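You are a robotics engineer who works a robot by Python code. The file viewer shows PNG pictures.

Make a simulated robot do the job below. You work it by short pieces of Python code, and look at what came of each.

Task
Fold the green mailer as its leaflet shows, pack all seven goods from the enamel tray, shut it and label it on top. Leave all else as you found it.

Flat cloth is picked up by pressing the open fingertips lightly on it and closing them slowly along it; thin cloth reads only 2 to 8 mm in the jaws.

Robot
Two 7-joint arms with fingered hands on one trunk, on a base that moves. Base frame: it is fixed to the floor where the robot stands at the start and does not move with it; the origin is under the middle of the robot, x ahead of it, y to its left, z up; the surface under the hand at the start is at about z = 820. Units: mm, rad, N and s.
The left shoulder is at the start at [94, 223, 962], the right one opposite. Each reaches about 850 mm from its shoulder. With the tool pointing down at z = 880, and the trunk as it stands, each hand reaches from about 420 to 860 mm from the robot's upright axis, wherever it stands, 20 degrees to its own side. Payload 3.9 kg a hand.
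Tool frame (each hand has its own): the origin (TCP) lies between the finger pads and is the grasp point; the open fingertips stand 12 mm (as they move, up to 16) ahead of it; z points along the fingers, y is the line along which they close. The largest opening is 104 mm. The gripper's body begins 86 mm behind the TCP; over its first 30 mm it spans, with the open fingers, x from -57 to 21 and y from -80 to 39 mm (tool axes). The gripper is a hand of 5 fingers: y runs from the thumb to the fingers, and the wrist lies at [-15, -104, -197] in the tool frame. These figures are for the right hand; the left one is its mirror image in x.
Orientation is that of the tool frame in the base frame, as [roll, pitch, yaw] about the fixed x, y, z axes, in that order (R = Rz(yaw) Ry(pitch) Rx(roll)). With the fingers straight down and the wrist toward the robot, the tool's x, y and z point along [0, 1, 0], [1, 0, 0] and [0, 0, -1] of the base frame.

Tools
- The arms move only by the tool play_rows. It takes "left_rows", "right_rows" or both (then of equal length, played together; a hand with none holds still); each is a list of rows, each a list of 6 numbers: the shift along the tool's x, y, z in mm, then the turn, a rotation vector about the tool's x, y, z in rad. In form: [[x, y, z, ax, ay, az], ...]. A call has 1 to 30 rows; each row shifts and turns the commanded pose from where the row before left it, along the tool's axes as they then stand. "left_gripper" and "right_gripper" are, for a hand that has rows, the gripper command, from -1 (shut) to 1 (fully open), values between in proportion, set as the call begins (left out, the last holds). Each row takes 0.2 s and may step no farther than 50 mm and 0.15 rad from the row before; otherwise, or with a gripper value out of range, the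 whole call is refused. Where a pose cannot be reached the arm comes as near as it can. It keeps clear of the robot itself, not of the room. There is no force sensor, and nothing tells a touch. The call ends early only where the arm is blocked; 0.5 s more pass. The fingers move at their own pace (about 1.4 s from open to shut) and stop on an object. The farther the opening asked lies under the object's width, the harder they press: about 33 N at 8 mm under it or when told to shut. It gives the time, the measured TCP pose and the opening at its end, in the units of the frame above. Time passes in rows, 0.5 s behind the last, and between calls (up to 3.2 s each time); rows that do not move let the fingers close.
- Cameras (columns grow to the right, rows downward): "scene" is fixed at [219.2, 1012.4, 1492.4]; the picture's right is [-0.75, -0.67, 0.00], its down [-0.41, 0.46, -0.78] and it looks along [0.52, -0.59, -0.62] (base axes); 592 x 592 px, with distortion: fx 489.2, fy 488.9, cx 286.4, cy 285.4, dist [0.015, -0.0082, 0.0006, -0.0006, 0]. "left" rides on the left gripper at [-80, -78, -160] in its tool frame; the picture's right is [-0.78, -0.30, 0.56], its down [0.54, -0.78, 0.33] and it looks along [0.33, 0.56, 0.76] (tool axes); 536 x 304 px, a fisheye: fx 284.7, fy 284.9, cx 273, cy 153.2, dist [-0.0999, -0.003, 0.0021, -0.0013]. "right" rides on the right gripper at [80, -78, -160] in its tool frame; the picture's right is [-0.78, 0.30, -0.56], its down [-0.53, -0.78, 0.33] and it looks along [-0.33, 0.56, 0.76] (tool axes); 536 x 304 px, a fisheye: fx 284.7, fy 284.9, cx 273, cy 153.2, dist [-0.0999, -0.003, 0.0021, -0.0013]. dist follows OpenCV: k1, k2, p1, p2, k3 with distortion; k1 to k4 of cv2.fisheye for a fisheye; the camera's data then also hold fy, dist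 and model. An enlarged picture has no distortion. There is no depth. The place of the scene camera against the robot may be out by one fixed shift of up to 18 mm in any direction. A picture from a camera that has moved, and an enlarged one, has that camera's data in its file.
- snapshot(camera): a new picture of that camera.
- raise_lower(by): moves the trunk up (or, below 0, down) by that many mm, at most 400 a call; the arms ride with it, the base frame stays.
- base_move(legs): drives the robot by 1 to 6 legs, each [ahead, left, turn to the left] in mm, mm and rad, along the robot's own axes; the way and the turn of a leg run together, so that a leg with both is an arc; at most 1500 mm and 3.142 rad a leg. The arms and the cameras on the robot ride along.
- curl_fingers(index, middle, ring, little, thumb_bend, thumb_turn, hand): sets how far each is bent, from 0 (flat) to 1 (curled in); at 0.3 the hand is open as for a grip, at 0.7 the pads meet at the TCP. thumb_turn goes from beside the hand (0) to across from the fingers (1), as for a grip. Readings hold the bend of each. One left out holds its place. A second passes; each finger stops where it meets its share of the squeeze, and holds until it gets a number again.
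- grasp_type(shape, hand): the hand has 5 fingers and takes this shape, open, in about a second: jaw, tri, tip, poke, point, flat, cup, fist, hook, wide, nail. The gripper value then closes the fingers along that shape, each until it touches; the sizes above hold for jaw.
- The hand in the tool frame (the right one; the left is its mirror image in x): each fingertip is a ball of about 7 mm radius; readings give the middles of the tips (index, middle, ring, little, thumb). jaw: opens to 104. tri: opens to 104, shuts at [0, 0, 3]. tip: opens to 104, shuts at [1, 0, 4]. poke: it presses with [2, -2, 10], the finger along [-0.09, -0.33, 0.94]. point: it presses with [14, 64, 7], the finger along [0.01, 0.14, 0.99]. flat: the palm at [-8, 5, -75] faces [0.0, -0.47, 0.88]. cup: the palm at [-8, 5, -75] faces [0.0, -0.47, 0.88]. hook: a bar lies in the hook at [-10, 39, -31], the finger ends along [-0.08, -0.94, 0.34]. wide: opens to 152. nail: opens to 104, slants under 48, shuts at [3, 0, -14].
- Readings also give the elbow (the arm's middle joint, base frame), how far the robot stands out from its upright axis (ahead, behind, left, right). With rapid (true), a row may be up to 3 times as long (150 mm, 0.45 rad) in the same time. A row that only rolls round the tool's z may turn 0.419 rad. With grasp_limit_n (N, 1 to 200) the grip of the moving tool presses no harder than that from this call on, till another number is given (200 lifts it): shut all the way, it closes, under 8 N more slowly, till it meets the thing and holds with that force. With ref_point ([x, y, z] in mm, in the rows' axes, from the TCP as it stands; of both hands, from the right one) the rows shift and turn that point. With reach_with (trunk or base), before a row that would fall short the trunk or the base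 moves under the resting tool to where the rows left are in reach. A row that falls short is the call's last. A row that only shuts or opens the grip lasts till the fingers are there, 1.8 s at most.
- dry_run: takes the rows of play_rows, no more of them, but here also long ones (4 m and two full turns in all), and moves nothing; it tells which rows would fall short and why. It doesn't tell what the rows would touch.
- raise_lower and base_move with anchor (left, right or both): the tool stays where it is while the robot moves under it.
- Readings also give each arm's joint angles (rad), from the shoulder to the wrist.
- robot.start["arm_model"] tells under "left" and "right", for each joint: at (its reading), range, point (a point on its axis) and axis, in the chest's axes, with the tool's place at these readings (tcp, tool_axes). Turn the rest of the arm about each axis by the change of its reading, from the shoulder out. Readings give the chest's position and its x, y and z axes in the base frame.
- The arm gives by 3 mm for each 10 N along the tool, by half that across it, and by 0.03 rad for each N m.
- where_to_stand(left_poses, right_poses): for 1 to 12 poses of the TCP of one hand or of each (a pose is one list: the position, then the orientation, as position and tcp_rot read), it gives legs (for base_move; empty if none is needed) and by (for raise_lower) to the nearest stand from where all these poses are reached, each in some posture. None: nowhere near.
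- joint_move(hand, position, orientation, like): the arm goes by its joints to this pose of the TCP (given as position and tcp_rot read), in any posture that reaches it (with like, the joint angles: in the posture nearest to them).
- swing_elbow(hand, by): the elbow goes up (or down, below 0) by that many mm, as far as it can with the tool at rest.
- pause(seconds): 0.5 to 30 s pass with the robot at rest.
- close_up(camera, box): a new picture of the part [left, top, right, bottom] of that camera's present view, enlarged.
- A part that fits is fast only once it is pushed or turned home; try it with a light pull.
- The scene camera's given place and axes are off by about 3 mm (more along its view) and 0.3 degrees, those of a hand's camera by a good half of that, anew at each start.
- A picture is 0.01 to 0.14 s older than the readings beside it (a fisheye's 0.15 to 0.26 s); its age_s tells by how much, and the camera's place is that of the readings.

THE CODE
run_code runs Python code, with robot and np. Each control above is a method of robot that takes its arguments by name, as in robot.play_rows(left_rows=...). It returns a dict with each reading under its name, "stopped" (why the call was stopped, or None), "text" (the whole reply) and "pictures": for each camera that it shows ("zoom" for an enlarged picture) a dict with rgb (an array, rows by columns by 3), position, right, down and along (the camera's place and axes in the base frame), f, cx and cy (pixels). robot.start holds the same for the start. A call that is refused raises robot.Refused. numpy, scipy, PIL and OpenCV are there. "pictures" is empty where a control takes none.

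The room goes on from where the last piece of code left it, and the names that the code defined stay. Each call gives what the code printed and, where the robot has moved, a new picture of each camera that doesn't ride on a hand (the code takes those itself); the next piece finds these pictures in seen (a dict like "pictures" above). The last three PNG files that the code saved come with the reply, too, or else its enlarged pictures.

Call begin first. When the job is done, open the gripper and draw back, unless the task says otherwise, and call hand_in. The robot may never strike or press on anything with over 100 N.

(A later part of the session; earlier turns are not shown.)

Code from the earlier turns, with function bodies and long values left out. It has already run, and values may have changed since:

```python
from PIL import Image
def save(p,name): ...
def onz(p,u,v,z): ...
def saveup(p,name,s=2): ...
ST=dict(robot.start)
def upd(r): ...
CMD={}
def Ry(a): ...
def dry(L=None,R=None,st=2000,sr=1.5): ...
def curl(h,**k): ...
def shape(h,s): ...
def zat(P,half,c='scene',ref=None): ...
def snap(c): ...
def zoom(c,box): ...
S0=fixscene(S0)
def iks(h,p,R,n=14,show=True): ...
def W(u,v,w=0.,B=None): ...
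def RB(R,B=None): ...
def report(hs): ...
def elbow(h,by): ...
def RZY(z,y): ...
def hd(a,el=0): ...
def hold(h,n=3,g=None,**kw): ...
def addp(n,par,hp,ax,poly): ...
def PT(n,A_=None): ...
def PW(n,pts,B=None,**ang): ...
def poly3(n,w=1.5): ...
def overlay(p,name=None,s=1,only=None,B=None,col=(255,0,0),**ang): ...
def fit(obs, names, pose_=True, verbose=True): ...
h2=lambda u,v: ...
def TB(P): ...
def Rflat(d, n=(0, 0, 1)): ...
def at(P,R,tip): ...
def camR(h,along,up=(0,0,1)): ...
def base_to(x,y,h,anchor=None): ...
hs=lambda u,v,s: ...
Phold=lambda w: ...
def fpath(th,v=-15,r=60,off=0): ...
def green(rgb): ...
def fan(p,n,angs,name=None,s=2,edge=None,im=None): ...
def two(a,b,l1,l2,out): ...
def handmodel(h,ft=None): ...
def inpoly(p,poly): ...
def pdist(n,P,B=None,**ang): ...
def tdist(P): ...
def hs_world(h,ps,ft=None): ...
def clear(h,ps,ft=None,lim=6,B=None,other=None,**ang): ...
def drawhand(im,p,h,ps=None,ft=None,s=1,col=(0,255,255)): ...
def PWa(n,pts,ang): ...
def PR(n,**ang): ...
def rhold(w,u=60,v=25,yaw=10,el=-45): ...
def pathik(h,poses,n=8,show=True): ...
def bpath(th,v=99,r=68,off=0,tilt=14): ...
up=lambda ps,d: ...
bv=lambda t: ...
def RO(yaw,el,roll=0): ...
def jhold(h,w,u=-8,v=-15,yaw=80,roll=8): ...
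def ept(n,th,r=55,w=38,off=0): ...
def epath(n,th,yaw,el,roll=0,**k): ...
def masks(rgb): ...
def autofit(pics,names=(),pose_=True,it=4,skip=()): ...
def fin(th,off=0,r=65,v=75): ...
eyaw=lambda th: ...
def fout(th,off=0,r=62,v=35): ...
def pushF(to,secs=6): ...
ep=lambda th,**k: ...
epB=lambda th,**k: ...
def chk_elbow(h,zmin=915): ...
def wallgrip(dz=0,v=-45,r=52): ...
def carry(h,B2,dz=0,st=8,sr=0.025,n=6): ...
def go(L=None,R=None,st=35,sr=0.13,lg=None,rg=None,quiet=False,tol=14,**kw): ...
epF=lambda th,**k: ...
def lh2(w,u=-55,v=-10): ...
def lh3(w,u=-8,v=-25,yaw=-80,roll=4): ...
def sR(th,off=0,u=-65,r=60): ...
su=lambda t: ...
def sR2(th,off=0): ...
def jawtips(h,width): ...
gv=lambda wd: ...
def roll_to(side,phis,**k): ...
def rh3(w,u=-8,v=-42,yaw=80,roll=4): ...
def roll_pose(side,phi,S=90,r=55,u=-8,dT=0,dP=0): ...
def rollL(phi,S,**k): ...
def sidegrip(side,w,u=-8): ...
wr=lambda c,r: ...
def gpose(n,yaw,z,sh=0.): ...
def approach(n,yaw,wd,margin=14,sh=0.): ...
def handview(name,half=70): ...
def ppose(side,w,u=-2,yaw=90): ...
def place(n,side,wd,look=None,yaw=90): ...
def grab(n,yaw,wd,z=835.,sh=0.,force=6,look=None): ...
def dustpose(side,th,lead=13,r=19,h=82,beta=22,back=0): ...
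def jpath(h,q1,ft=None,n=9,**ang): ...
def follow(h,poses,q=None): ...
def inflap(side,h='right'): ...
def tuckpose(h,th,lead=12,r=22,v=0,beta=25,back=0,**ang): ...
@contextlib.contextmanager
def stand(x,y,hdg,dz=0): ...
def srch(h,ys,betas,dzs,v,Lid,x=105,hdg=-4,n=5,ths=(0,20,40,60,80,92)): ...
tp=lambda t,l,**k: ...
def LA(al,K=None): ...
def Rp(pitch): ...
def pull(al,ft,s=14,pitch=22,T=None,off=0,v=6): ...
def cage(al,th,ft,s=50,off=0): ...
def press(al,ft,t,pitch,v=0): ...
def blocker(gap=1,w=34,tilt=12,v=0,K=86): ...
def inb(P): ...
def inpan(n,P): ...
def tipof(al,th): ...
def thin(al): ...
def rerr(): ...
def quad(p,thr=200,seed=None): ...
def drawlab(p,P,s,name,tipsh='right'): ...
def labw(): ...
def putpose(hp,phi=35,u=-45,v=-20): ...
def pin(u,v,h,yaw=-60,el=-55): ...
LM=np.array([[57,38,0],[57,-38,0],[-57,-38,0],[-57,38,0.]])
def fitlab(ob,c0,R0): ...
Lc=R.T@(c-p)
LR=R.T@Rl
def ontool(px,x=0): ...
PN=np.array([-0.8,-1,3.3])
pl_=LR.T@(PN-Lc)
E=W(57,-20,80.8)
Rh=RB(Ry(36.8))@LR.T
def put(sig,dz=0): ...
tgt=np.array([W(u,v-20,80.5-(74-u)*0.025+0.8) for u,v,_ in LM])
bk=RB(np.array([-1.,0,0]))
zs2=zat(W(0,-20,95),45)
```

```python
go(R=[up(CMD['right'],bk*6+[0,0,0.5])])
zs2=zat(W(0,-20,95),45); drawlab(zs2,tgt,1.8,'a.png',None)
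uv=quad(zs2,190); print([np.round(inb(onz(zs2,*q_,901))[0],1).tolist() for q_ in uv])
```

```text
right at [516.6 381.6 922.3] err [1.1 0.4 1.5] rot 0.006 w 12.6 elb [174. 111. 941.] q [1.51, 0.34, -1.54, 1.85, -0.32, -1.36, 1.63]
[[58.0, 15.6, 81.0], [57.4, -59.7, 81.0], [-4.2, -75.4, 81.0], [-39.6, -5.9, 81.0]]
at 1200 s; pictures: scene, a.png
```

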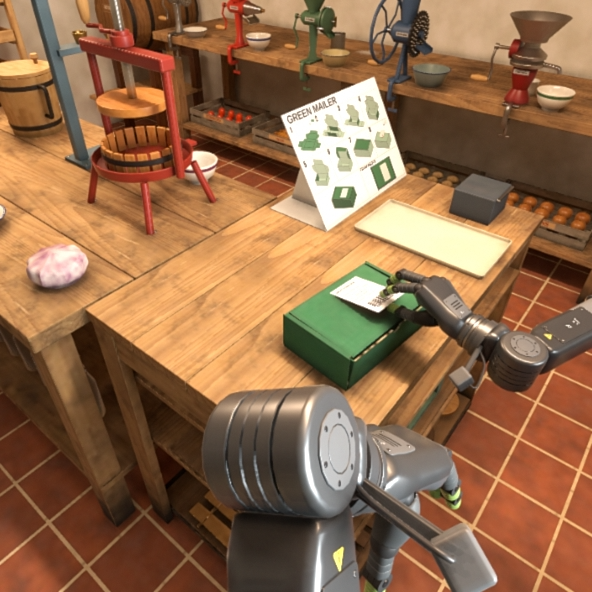

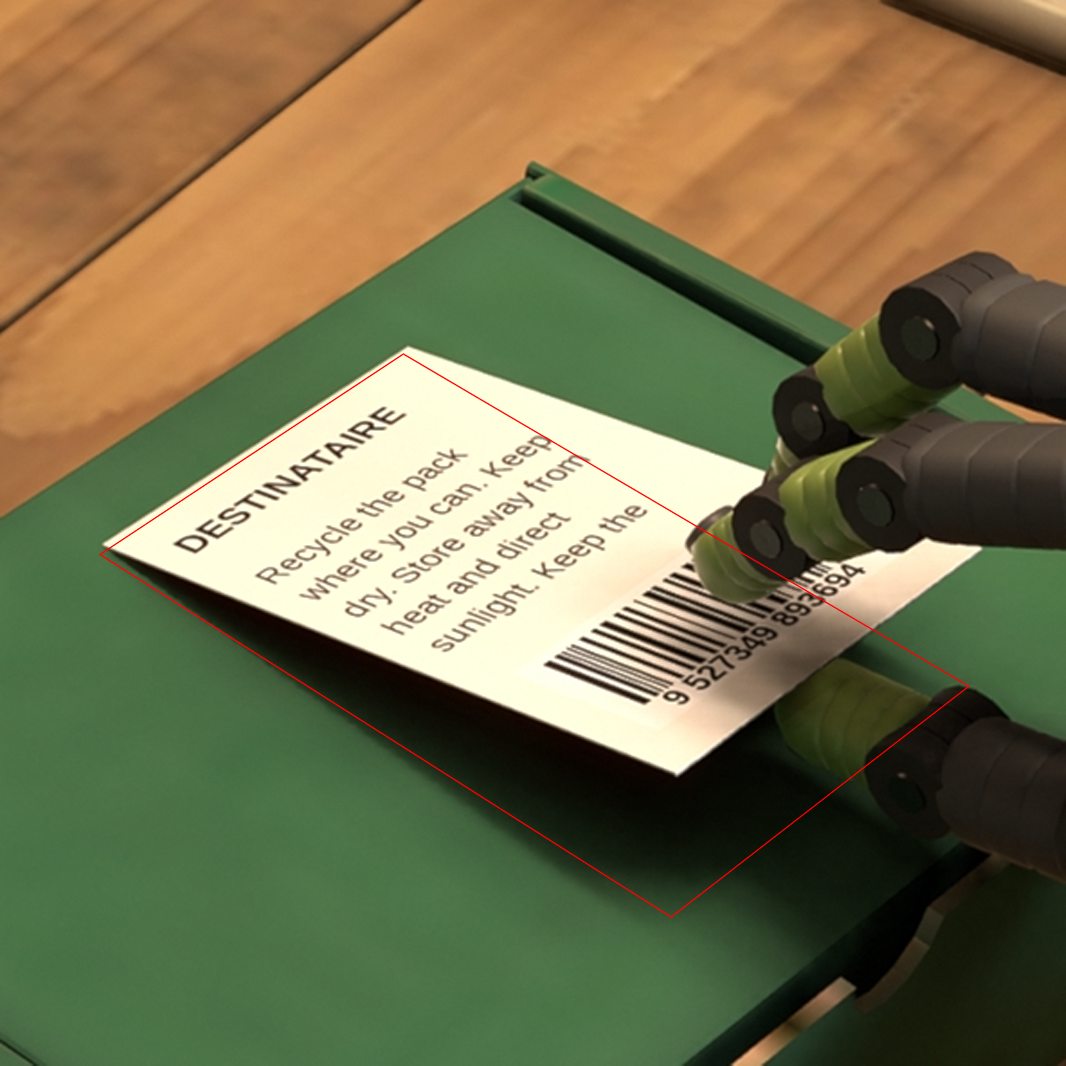

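```python
go(R=[up(CMD['right'],bk*22+[0,0,1])],st=3)
go(R=[up(CMD['right'],bk*25+[0,0,15]),up(CMD['right'],bk*50+[0,-40,70])],st=15)
zs2=zat(W(0,-20,85),45); drawlab(zs2,tgt,1.8,'a.png',None)
uv=quad(zs2,190); print([np.round(inb(onz(zs2,*q_,899.5))[0],1).tolist() for q_ in uv])
```

```text
right at [493.  383.8 924.3] err [-0.6  1.   2.5] rot 0.006 w 22.0 elb [172. 109. 942.] q [1.51, 0.35, -1.55, 1.94, -0.33, -1.43, 1.62]
right at [443.2 346.7 993. ] err [-0.5  0.1  1.2] rot 0.006 w 22.0 elb [147.  68. 978.] q [1.61, 0.5, -1.44, 2.19, -0.15, -1.52, 1.51]
[[63.1, 13.9, 79.5], [61.4, -61.6, 79.5], [-54.1, -55.8, 79.5], [-52.3, 19.1, 79.5]]
at 1203 s; pictures: scene, a.png
```

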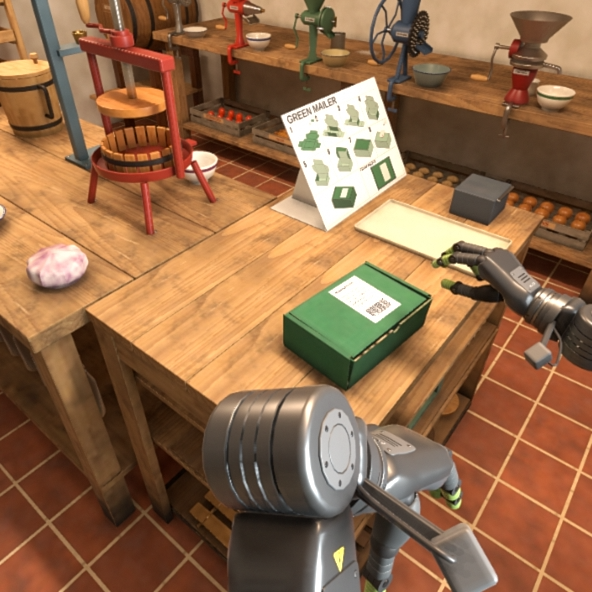

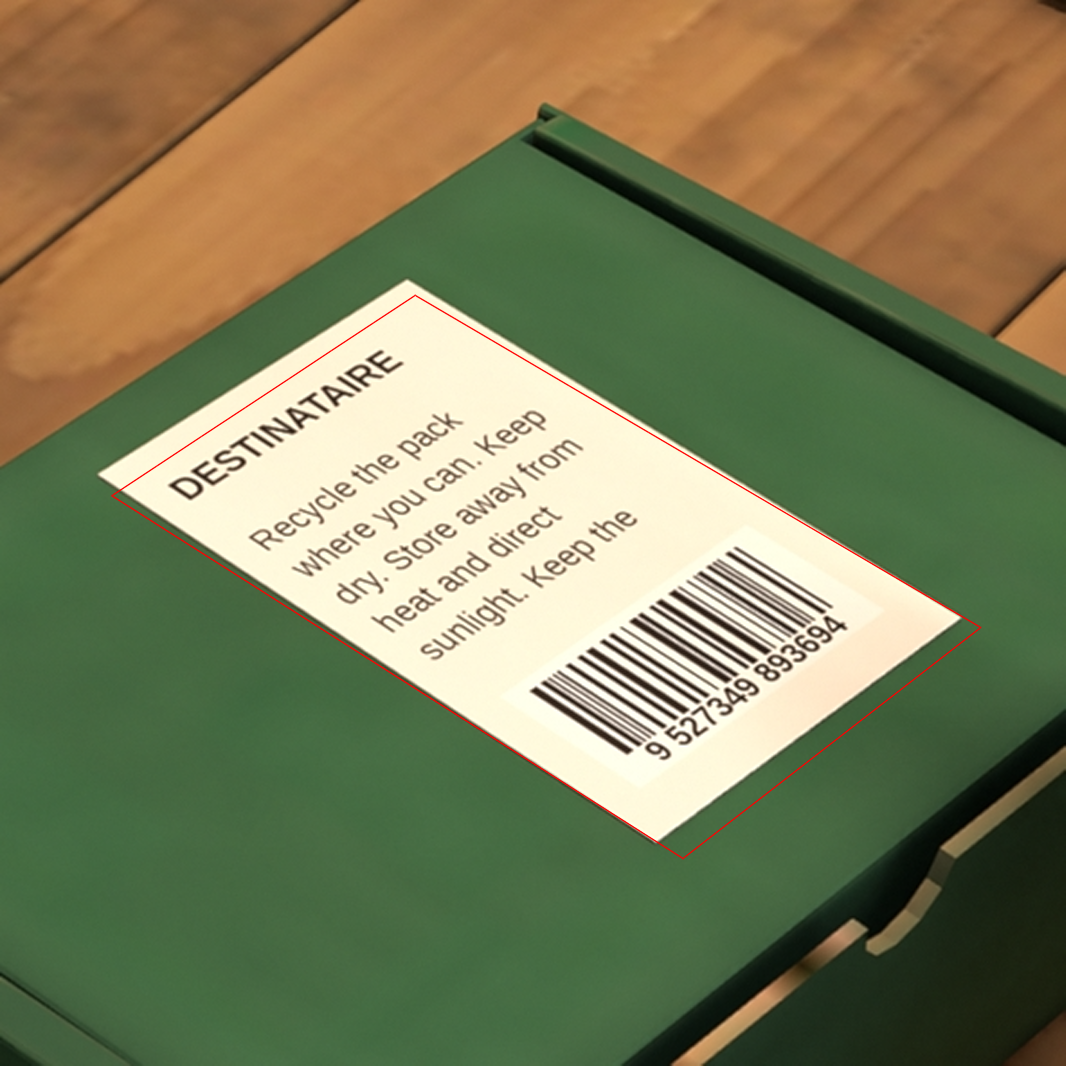

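```python
go(R=[(CMD['right'][0]+[60,0,10],RB(RO(10,-60)))])
shape('right','poke'); print(np.array(ST['right_fingertips']).tolist())
Rk=RB(RO(10,-62)); tk=np.array(ST['right_fingertips'])[0]
def pk_(u,v,h): return at(W(u,v,80.5-(74-u)*0.025+0.8+7+h),Rk,tk)
print(clear('right',pk_(50,-20,-3),lim=12)); dry(R=[pk_(4,-20,25),pk_(50,5,-5),pk_(-40,-45,-5)])
go(R=[pk_(4,-20.5,30),pk_(4,-20.5,6)],st=15)
for d in (-1,-4,-7):
    go(R=[pk_(4,-20.5,d)],st=3,quiet=True); e=rerr(); print(d,e,np.array(ST['right_fingertips'])[0])
    if e[2]>5: break
upd(robot.pause(seconds=3))
zs2=zat(W(0,-20,85),55); drawlab(zs2,tgt,1.8,'a.png',None)
go(R=[pk_(4,-20.5,15)],st=8)
```

```text
right at [ 502.4  347.6 1002.2] err [-1.3  1.   0.4] rot 0.007 w 22.0 elb [ 152.   70. 1044.] q [1.83, 0.49, -1.32, 1.8, 0.71, -1.14, 1.05]
[[1.7, 2.4, 3.0], [-8.9, -2.4, -44.5], [-25.0, -6.8, -49.0], [-37.4, -9.1, -56.3], [11.0, 1.1, -39.4]]
Lid:idxT -2, Lid:idx2 9
every row is in reach
right fingertips at the last pose, as now bent (base frame): [[528.0, 357.0, 902.0], [502.0, 343.0, 941.0], [499.0, 327.0, 944.0], [495.0, 313.0, 949.0], [507.0, 364.0, 939.0]]
right at [570.5 376.1 916.3] err [-1.1  1.6  2.2] rot 0.003 w 0.2 elb [ 186.  119. 1003.] q [1.69, 0.31, -1.4, 1.5, 0.57, -0.98, 1.05]
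-1 [-1.7  0.   3.2] [1.7 1.3 3.2]
-4 [-0.4  1.2  2.1] [1.7 1.3 3.2]
-7 [-0.9  1.3  4.9] [1.7 1.3 3.2]
right at [570.5 377.  925.4] err [-1.1  2.5  2.3] rot 0.003 w 0.2 elb [ 188.  116. 1012.] q [1.72, 0.31, -1.41, 1.51, 0.59, -0.98, 1.04]
at 1214 s; pictures: scene, a.png
```

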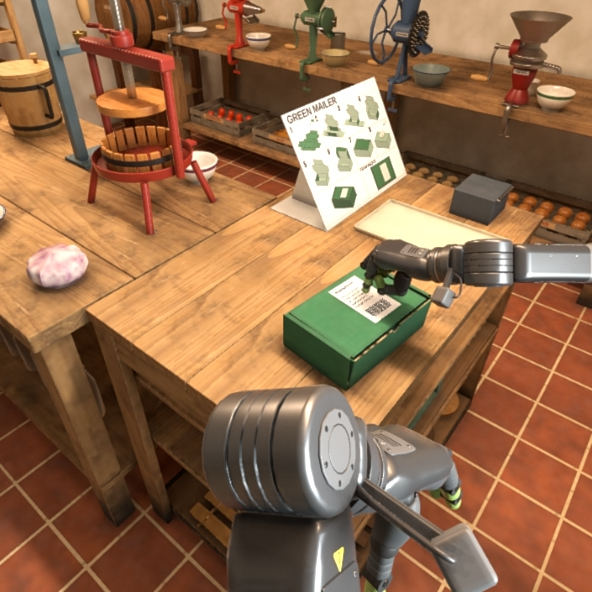

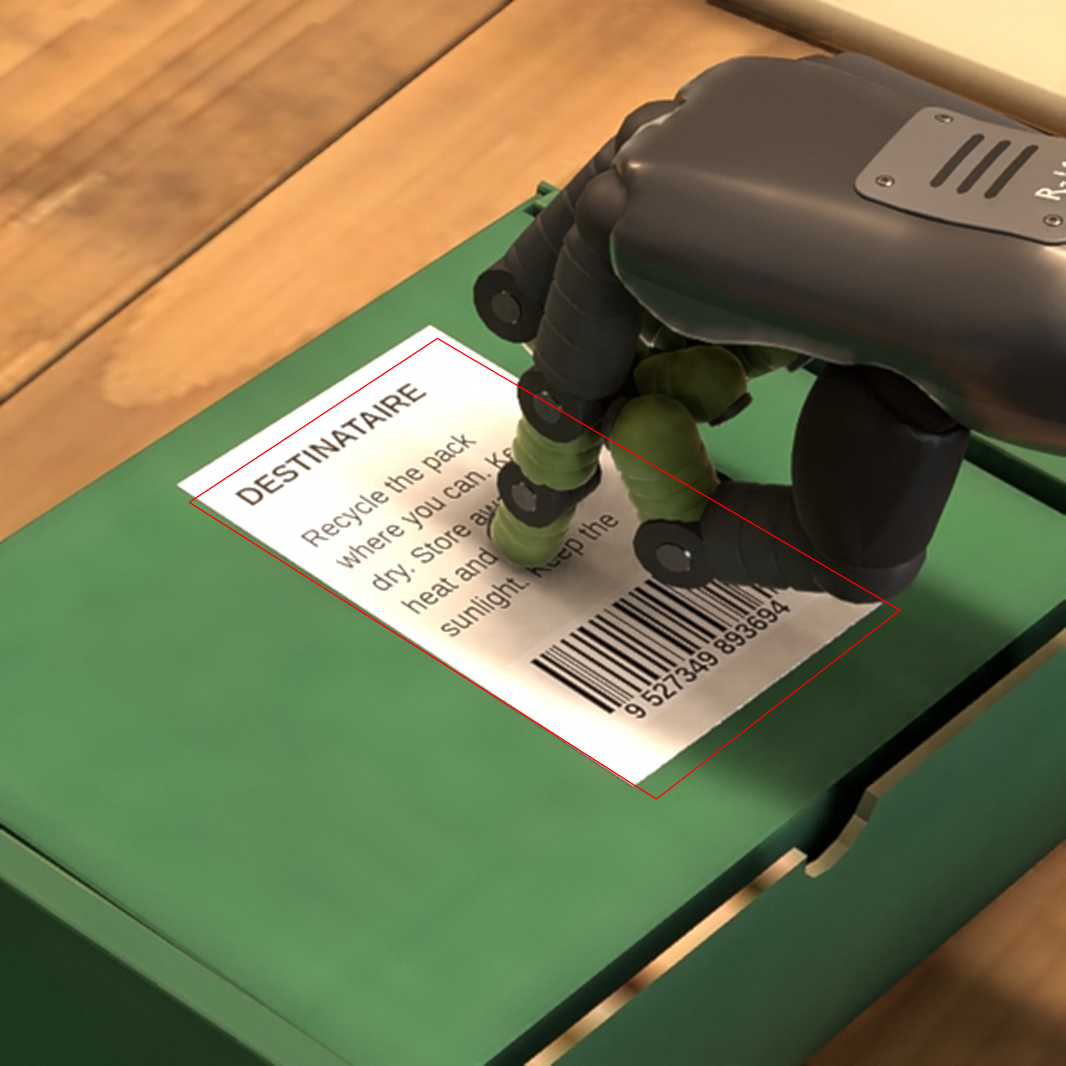

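```python
spots=[(47,4),(47,-22),(47,-47),(4,-46),(-39,-45),(-39,-19),(-39,6),(4,5),(4,-20.5)]
for u,v in spots:
    go(R=[pk_(u,v,14),pk_(u,v,2)],st=15,quiet=True)
    go(R=[pk_(u,v,-9 if (u,v)!=spots[-1] else -10.5)],st=3,quiet=True); e=rerr()
    hold('right',6)
    print((u,v),e)
    go(R=[pk_(u,v,14)],st=10,quiet=True)
go(R=[up(pk_(4,-20,60),(-30,-30,0))])
zs2=zat(W(0,-20,85),55); drawlab(zs2,tgt,1.8,'a.png',None)
uv=quad(zs2,190); print([np.round(inb(onz(zs2,*q_,899.5))[0],1).tolist() for q_ in uv])
```

```text
(47, 4) [-1.3  1.3  8.1]
(47, -22) [-1.3  0.4  7.9]
(47, -47) [-2.6  1.5  7.2]
(4, -46) [-2.3  1.4  7.8]
(-39, -45) [-2.3  1.   7.6]
(-39, -19) [-2.9  1.6  7.6]
(-39, 6) [-2.   1.1  6.8]
(4, 5) [-2.   2.2  7.8]
(4, -20.5) [-2.1  1.8  9.3]
right at [538.8 345.9 971.5] err [-2.8  0.9  3.4] rot 0.003 w 0.2 elb [ 166.   84. 1036.] q [1.8, 0.43, -1.37, 1.65, 0.71, -1.05, 1.01]
[[-52.9, -18.3, 79.5], [-52.3, 19.2, 79.5], [63.4, 13.6, 79.5], [61.5, -61.7, 79.5], [-21.6, -57.4, 79.5]]
at 1259 s; pictures: scene, a.png
```

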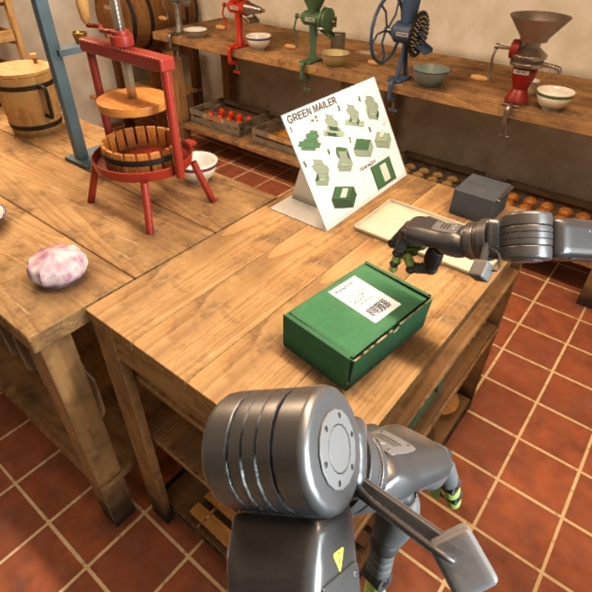

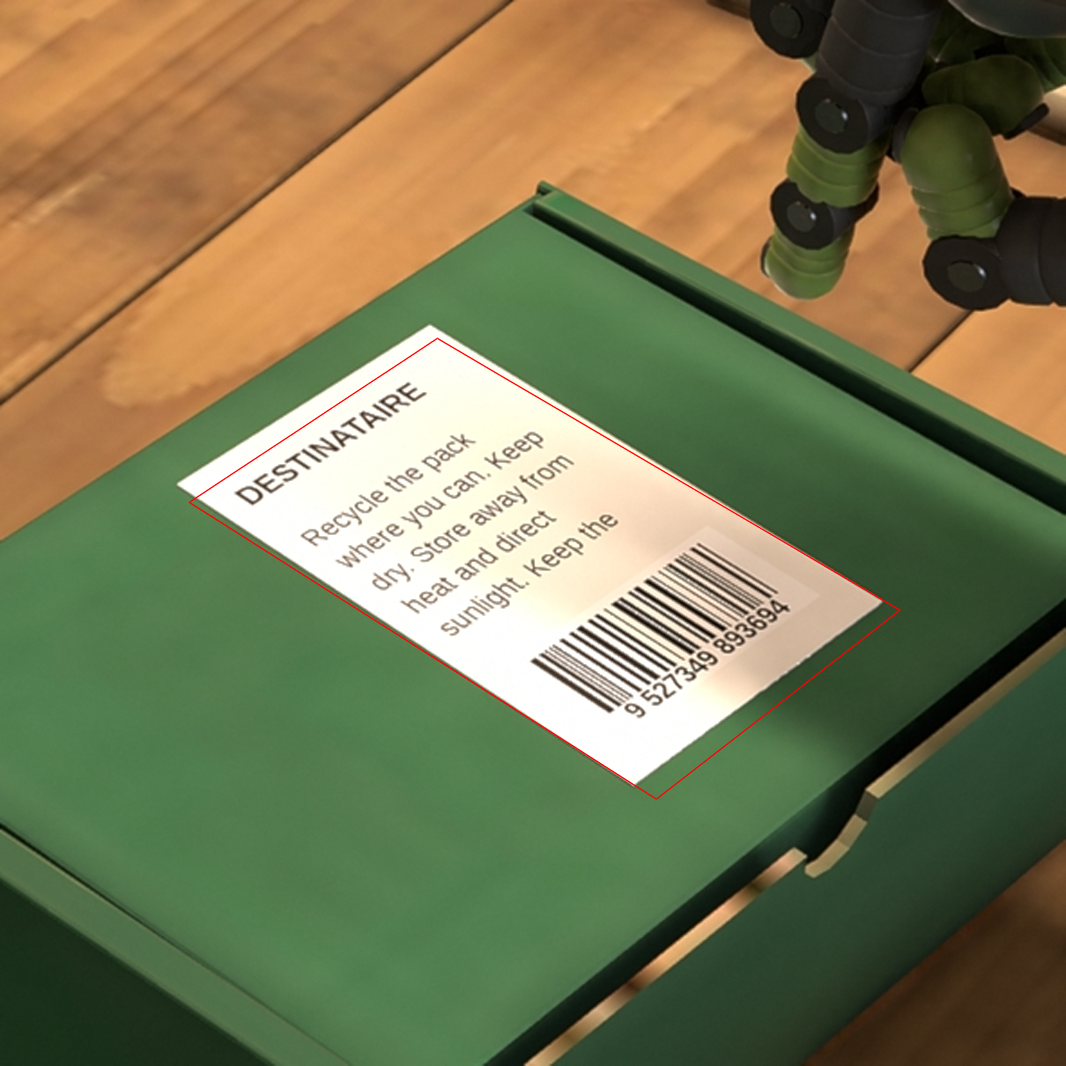

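```python
zA=zat(W(0,-20,85),55)
go(R=[pk_(6,-20.5,20),pk_(6,-20.5,2)],st=15,quiet=True)
go(R=[pk_(6,-20.5,-3.5)],st=2,quiet=True); print(rerr())
go(R=[pk_(-1,-20.5,-3.5)],st=1.5,quiet=True); print(rerr())
go(R=[pk_(-1,-20.5,15),up(pk_(4,-20,60),(-30,-30,0))],st=10)
zB=zat(W(0,-20,85),55); drawlab(zB,tgt,1.8,'a.png',None)
d=np.abs(zA['rgb'].astype(int)-zB['rgb']).max(2); Image.fromarray(np.clip(d*3,0,255).astype(np.uint8)).save('b.png')
```

```text
[-3.2  0.3  2.8]
[-2.2  0.7  4.4]
right at [539.2 345.2 971.7] err [-2.4  0.2  3.6] rot 0.003 w 0.2 elb [ 166.   83. 1033.] q [1.79, 0.43, -1.37, 1.64, 0.7, -1.04, 1.01]
at 1265 s; pictures: scene, a.png, b.png
```

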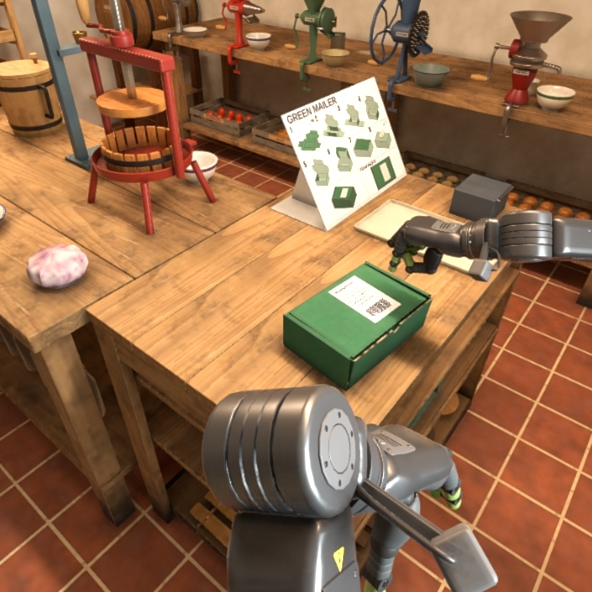

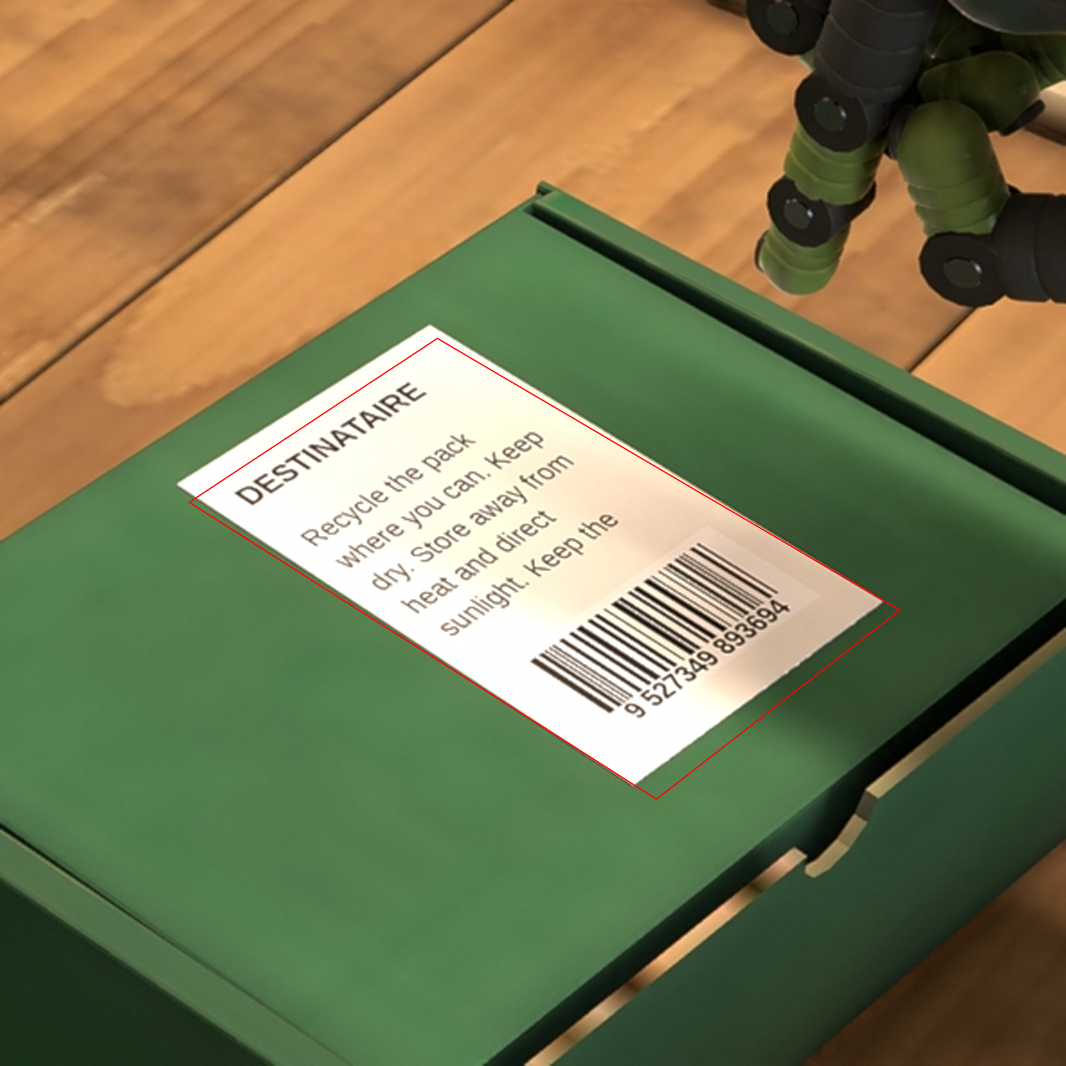

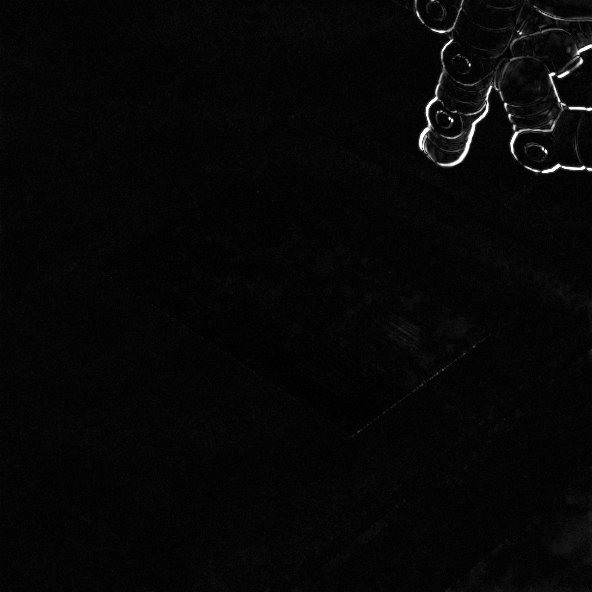

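```python
go(R=[up(CMD['right'],(-40,-60,70))])
shape('right','jaw'); hold('right',4,1,grasp_limit_n=200); hold('left',4,1)
pr=snap('right'); zr=zat(W(0,0,60),110,'right',pr); saveup(zr,'r.png',1.5) if False else save(zr,'r.png')
base_to(-130,200,np.radians(-5))
upd(robot.pause(seconds=30))
p=snap('scene'); z=zoom('scene',[260,230,460,430]); saveup(z,'z.png',2)
Image.fromarray(np.hstack([S0['rgb'],p['rgb']])).resize((1776,888),Image.LANCZOS).save('s.png')
report(['left','right'])
```

```text
right at [ 500.   284.8 1042.7] err [-1.6 -0.2  4.6] rot 0.003 w 0.2 elb [ 123.   39. 1066.] q [1.9, 0.61, -1.28, 1.74, 0.92, -1.09, 0.87]
[] None [-128.6, 201.8, -0.08]
left at [ 180.2  528.6 1047.1] err [-0.3 -1.6  0. ] rot 0.003 w 97.2 elb [  14.  733. 1038.] q [1.7, 1.53, -0.74, 1.88, -0.66, 1.9, 2.65]
right at [ 505.    87.3 1041.1] err [-0.9 -1.1 -2.2] rot 0.006 w 95.1 elb [ 180. -225. 1070.] q [1.9, 0.61, -1.28, 1.74, 0.92, -1.09, 0.87]
at 1306 s; pictures: scene, r.png, z.png, s.png
```

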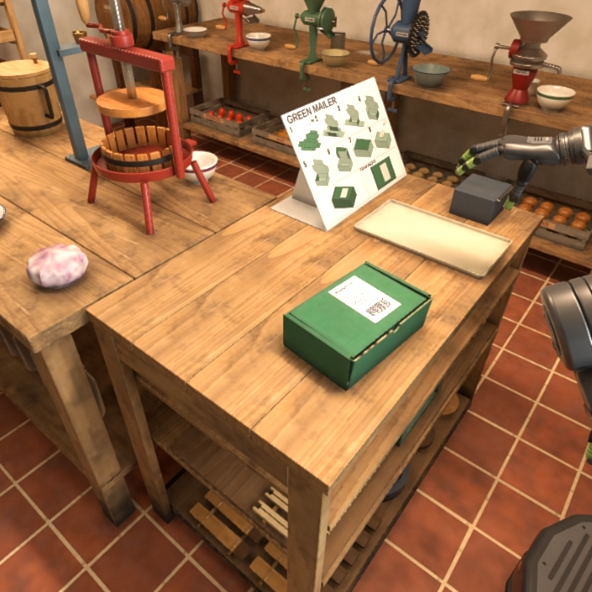

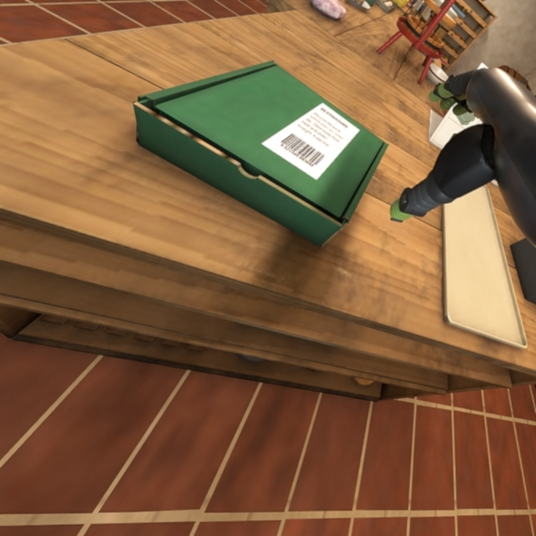

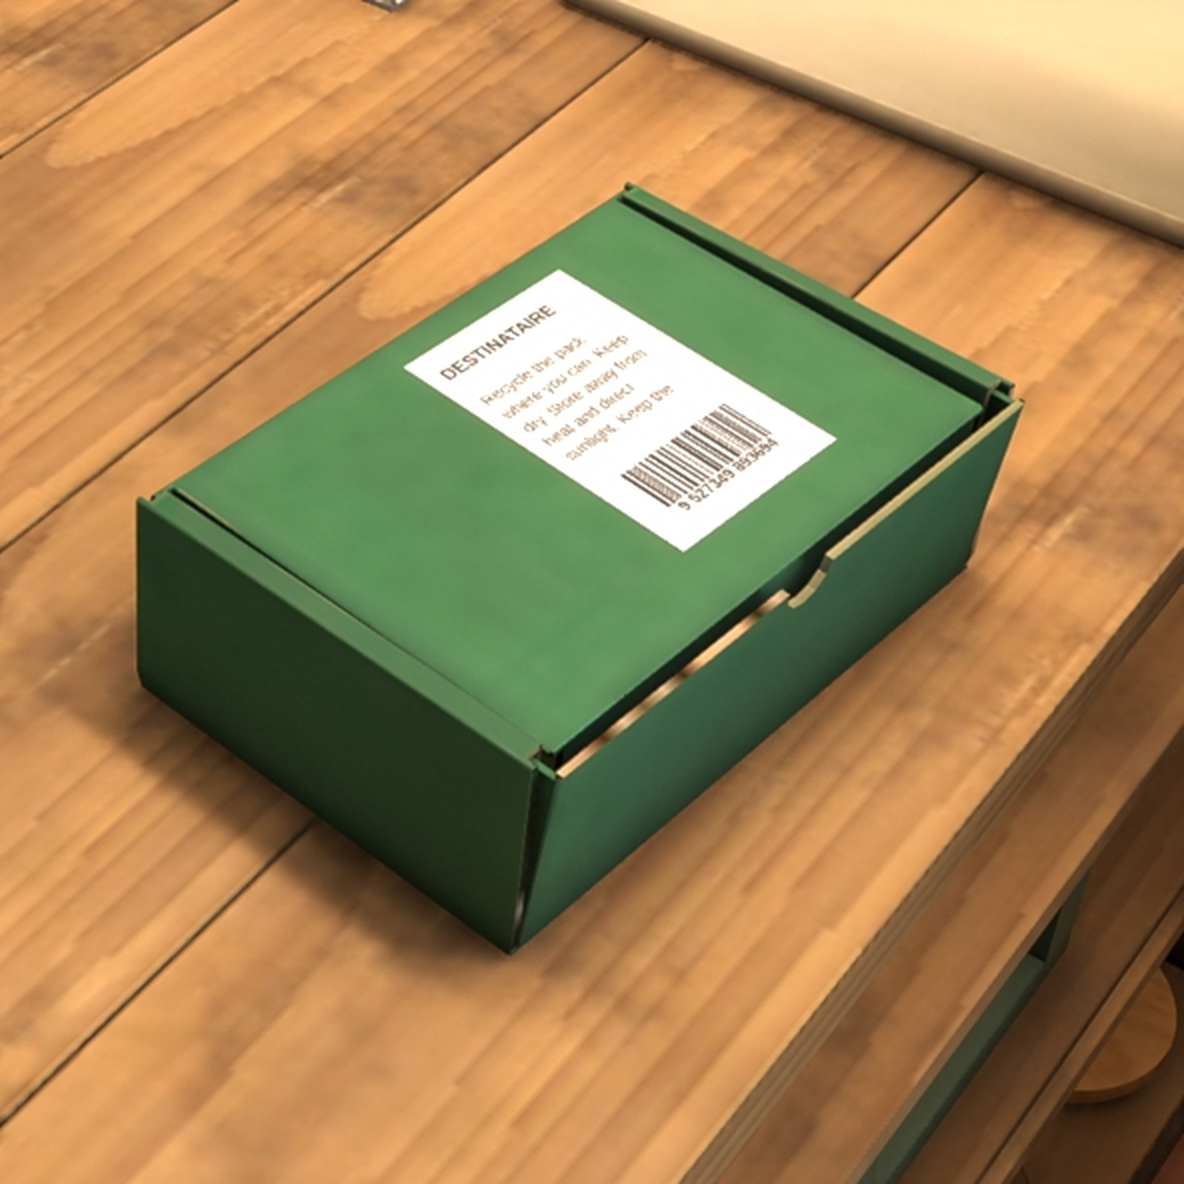

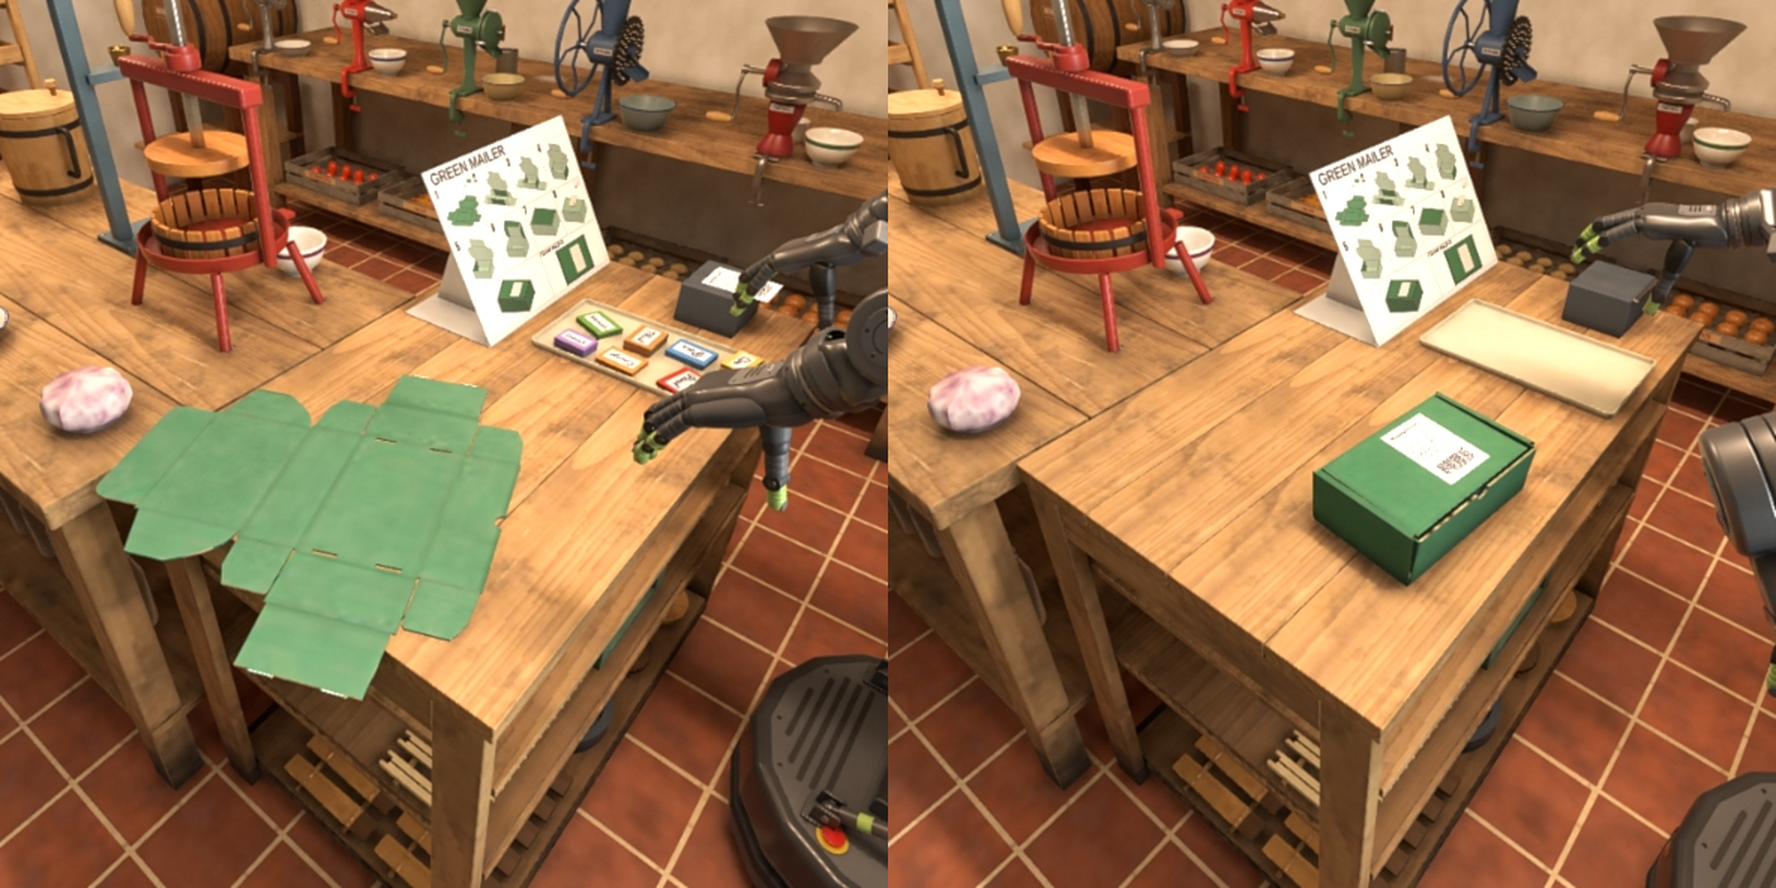

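Request:
hand_in()

```text
Handed in.
```

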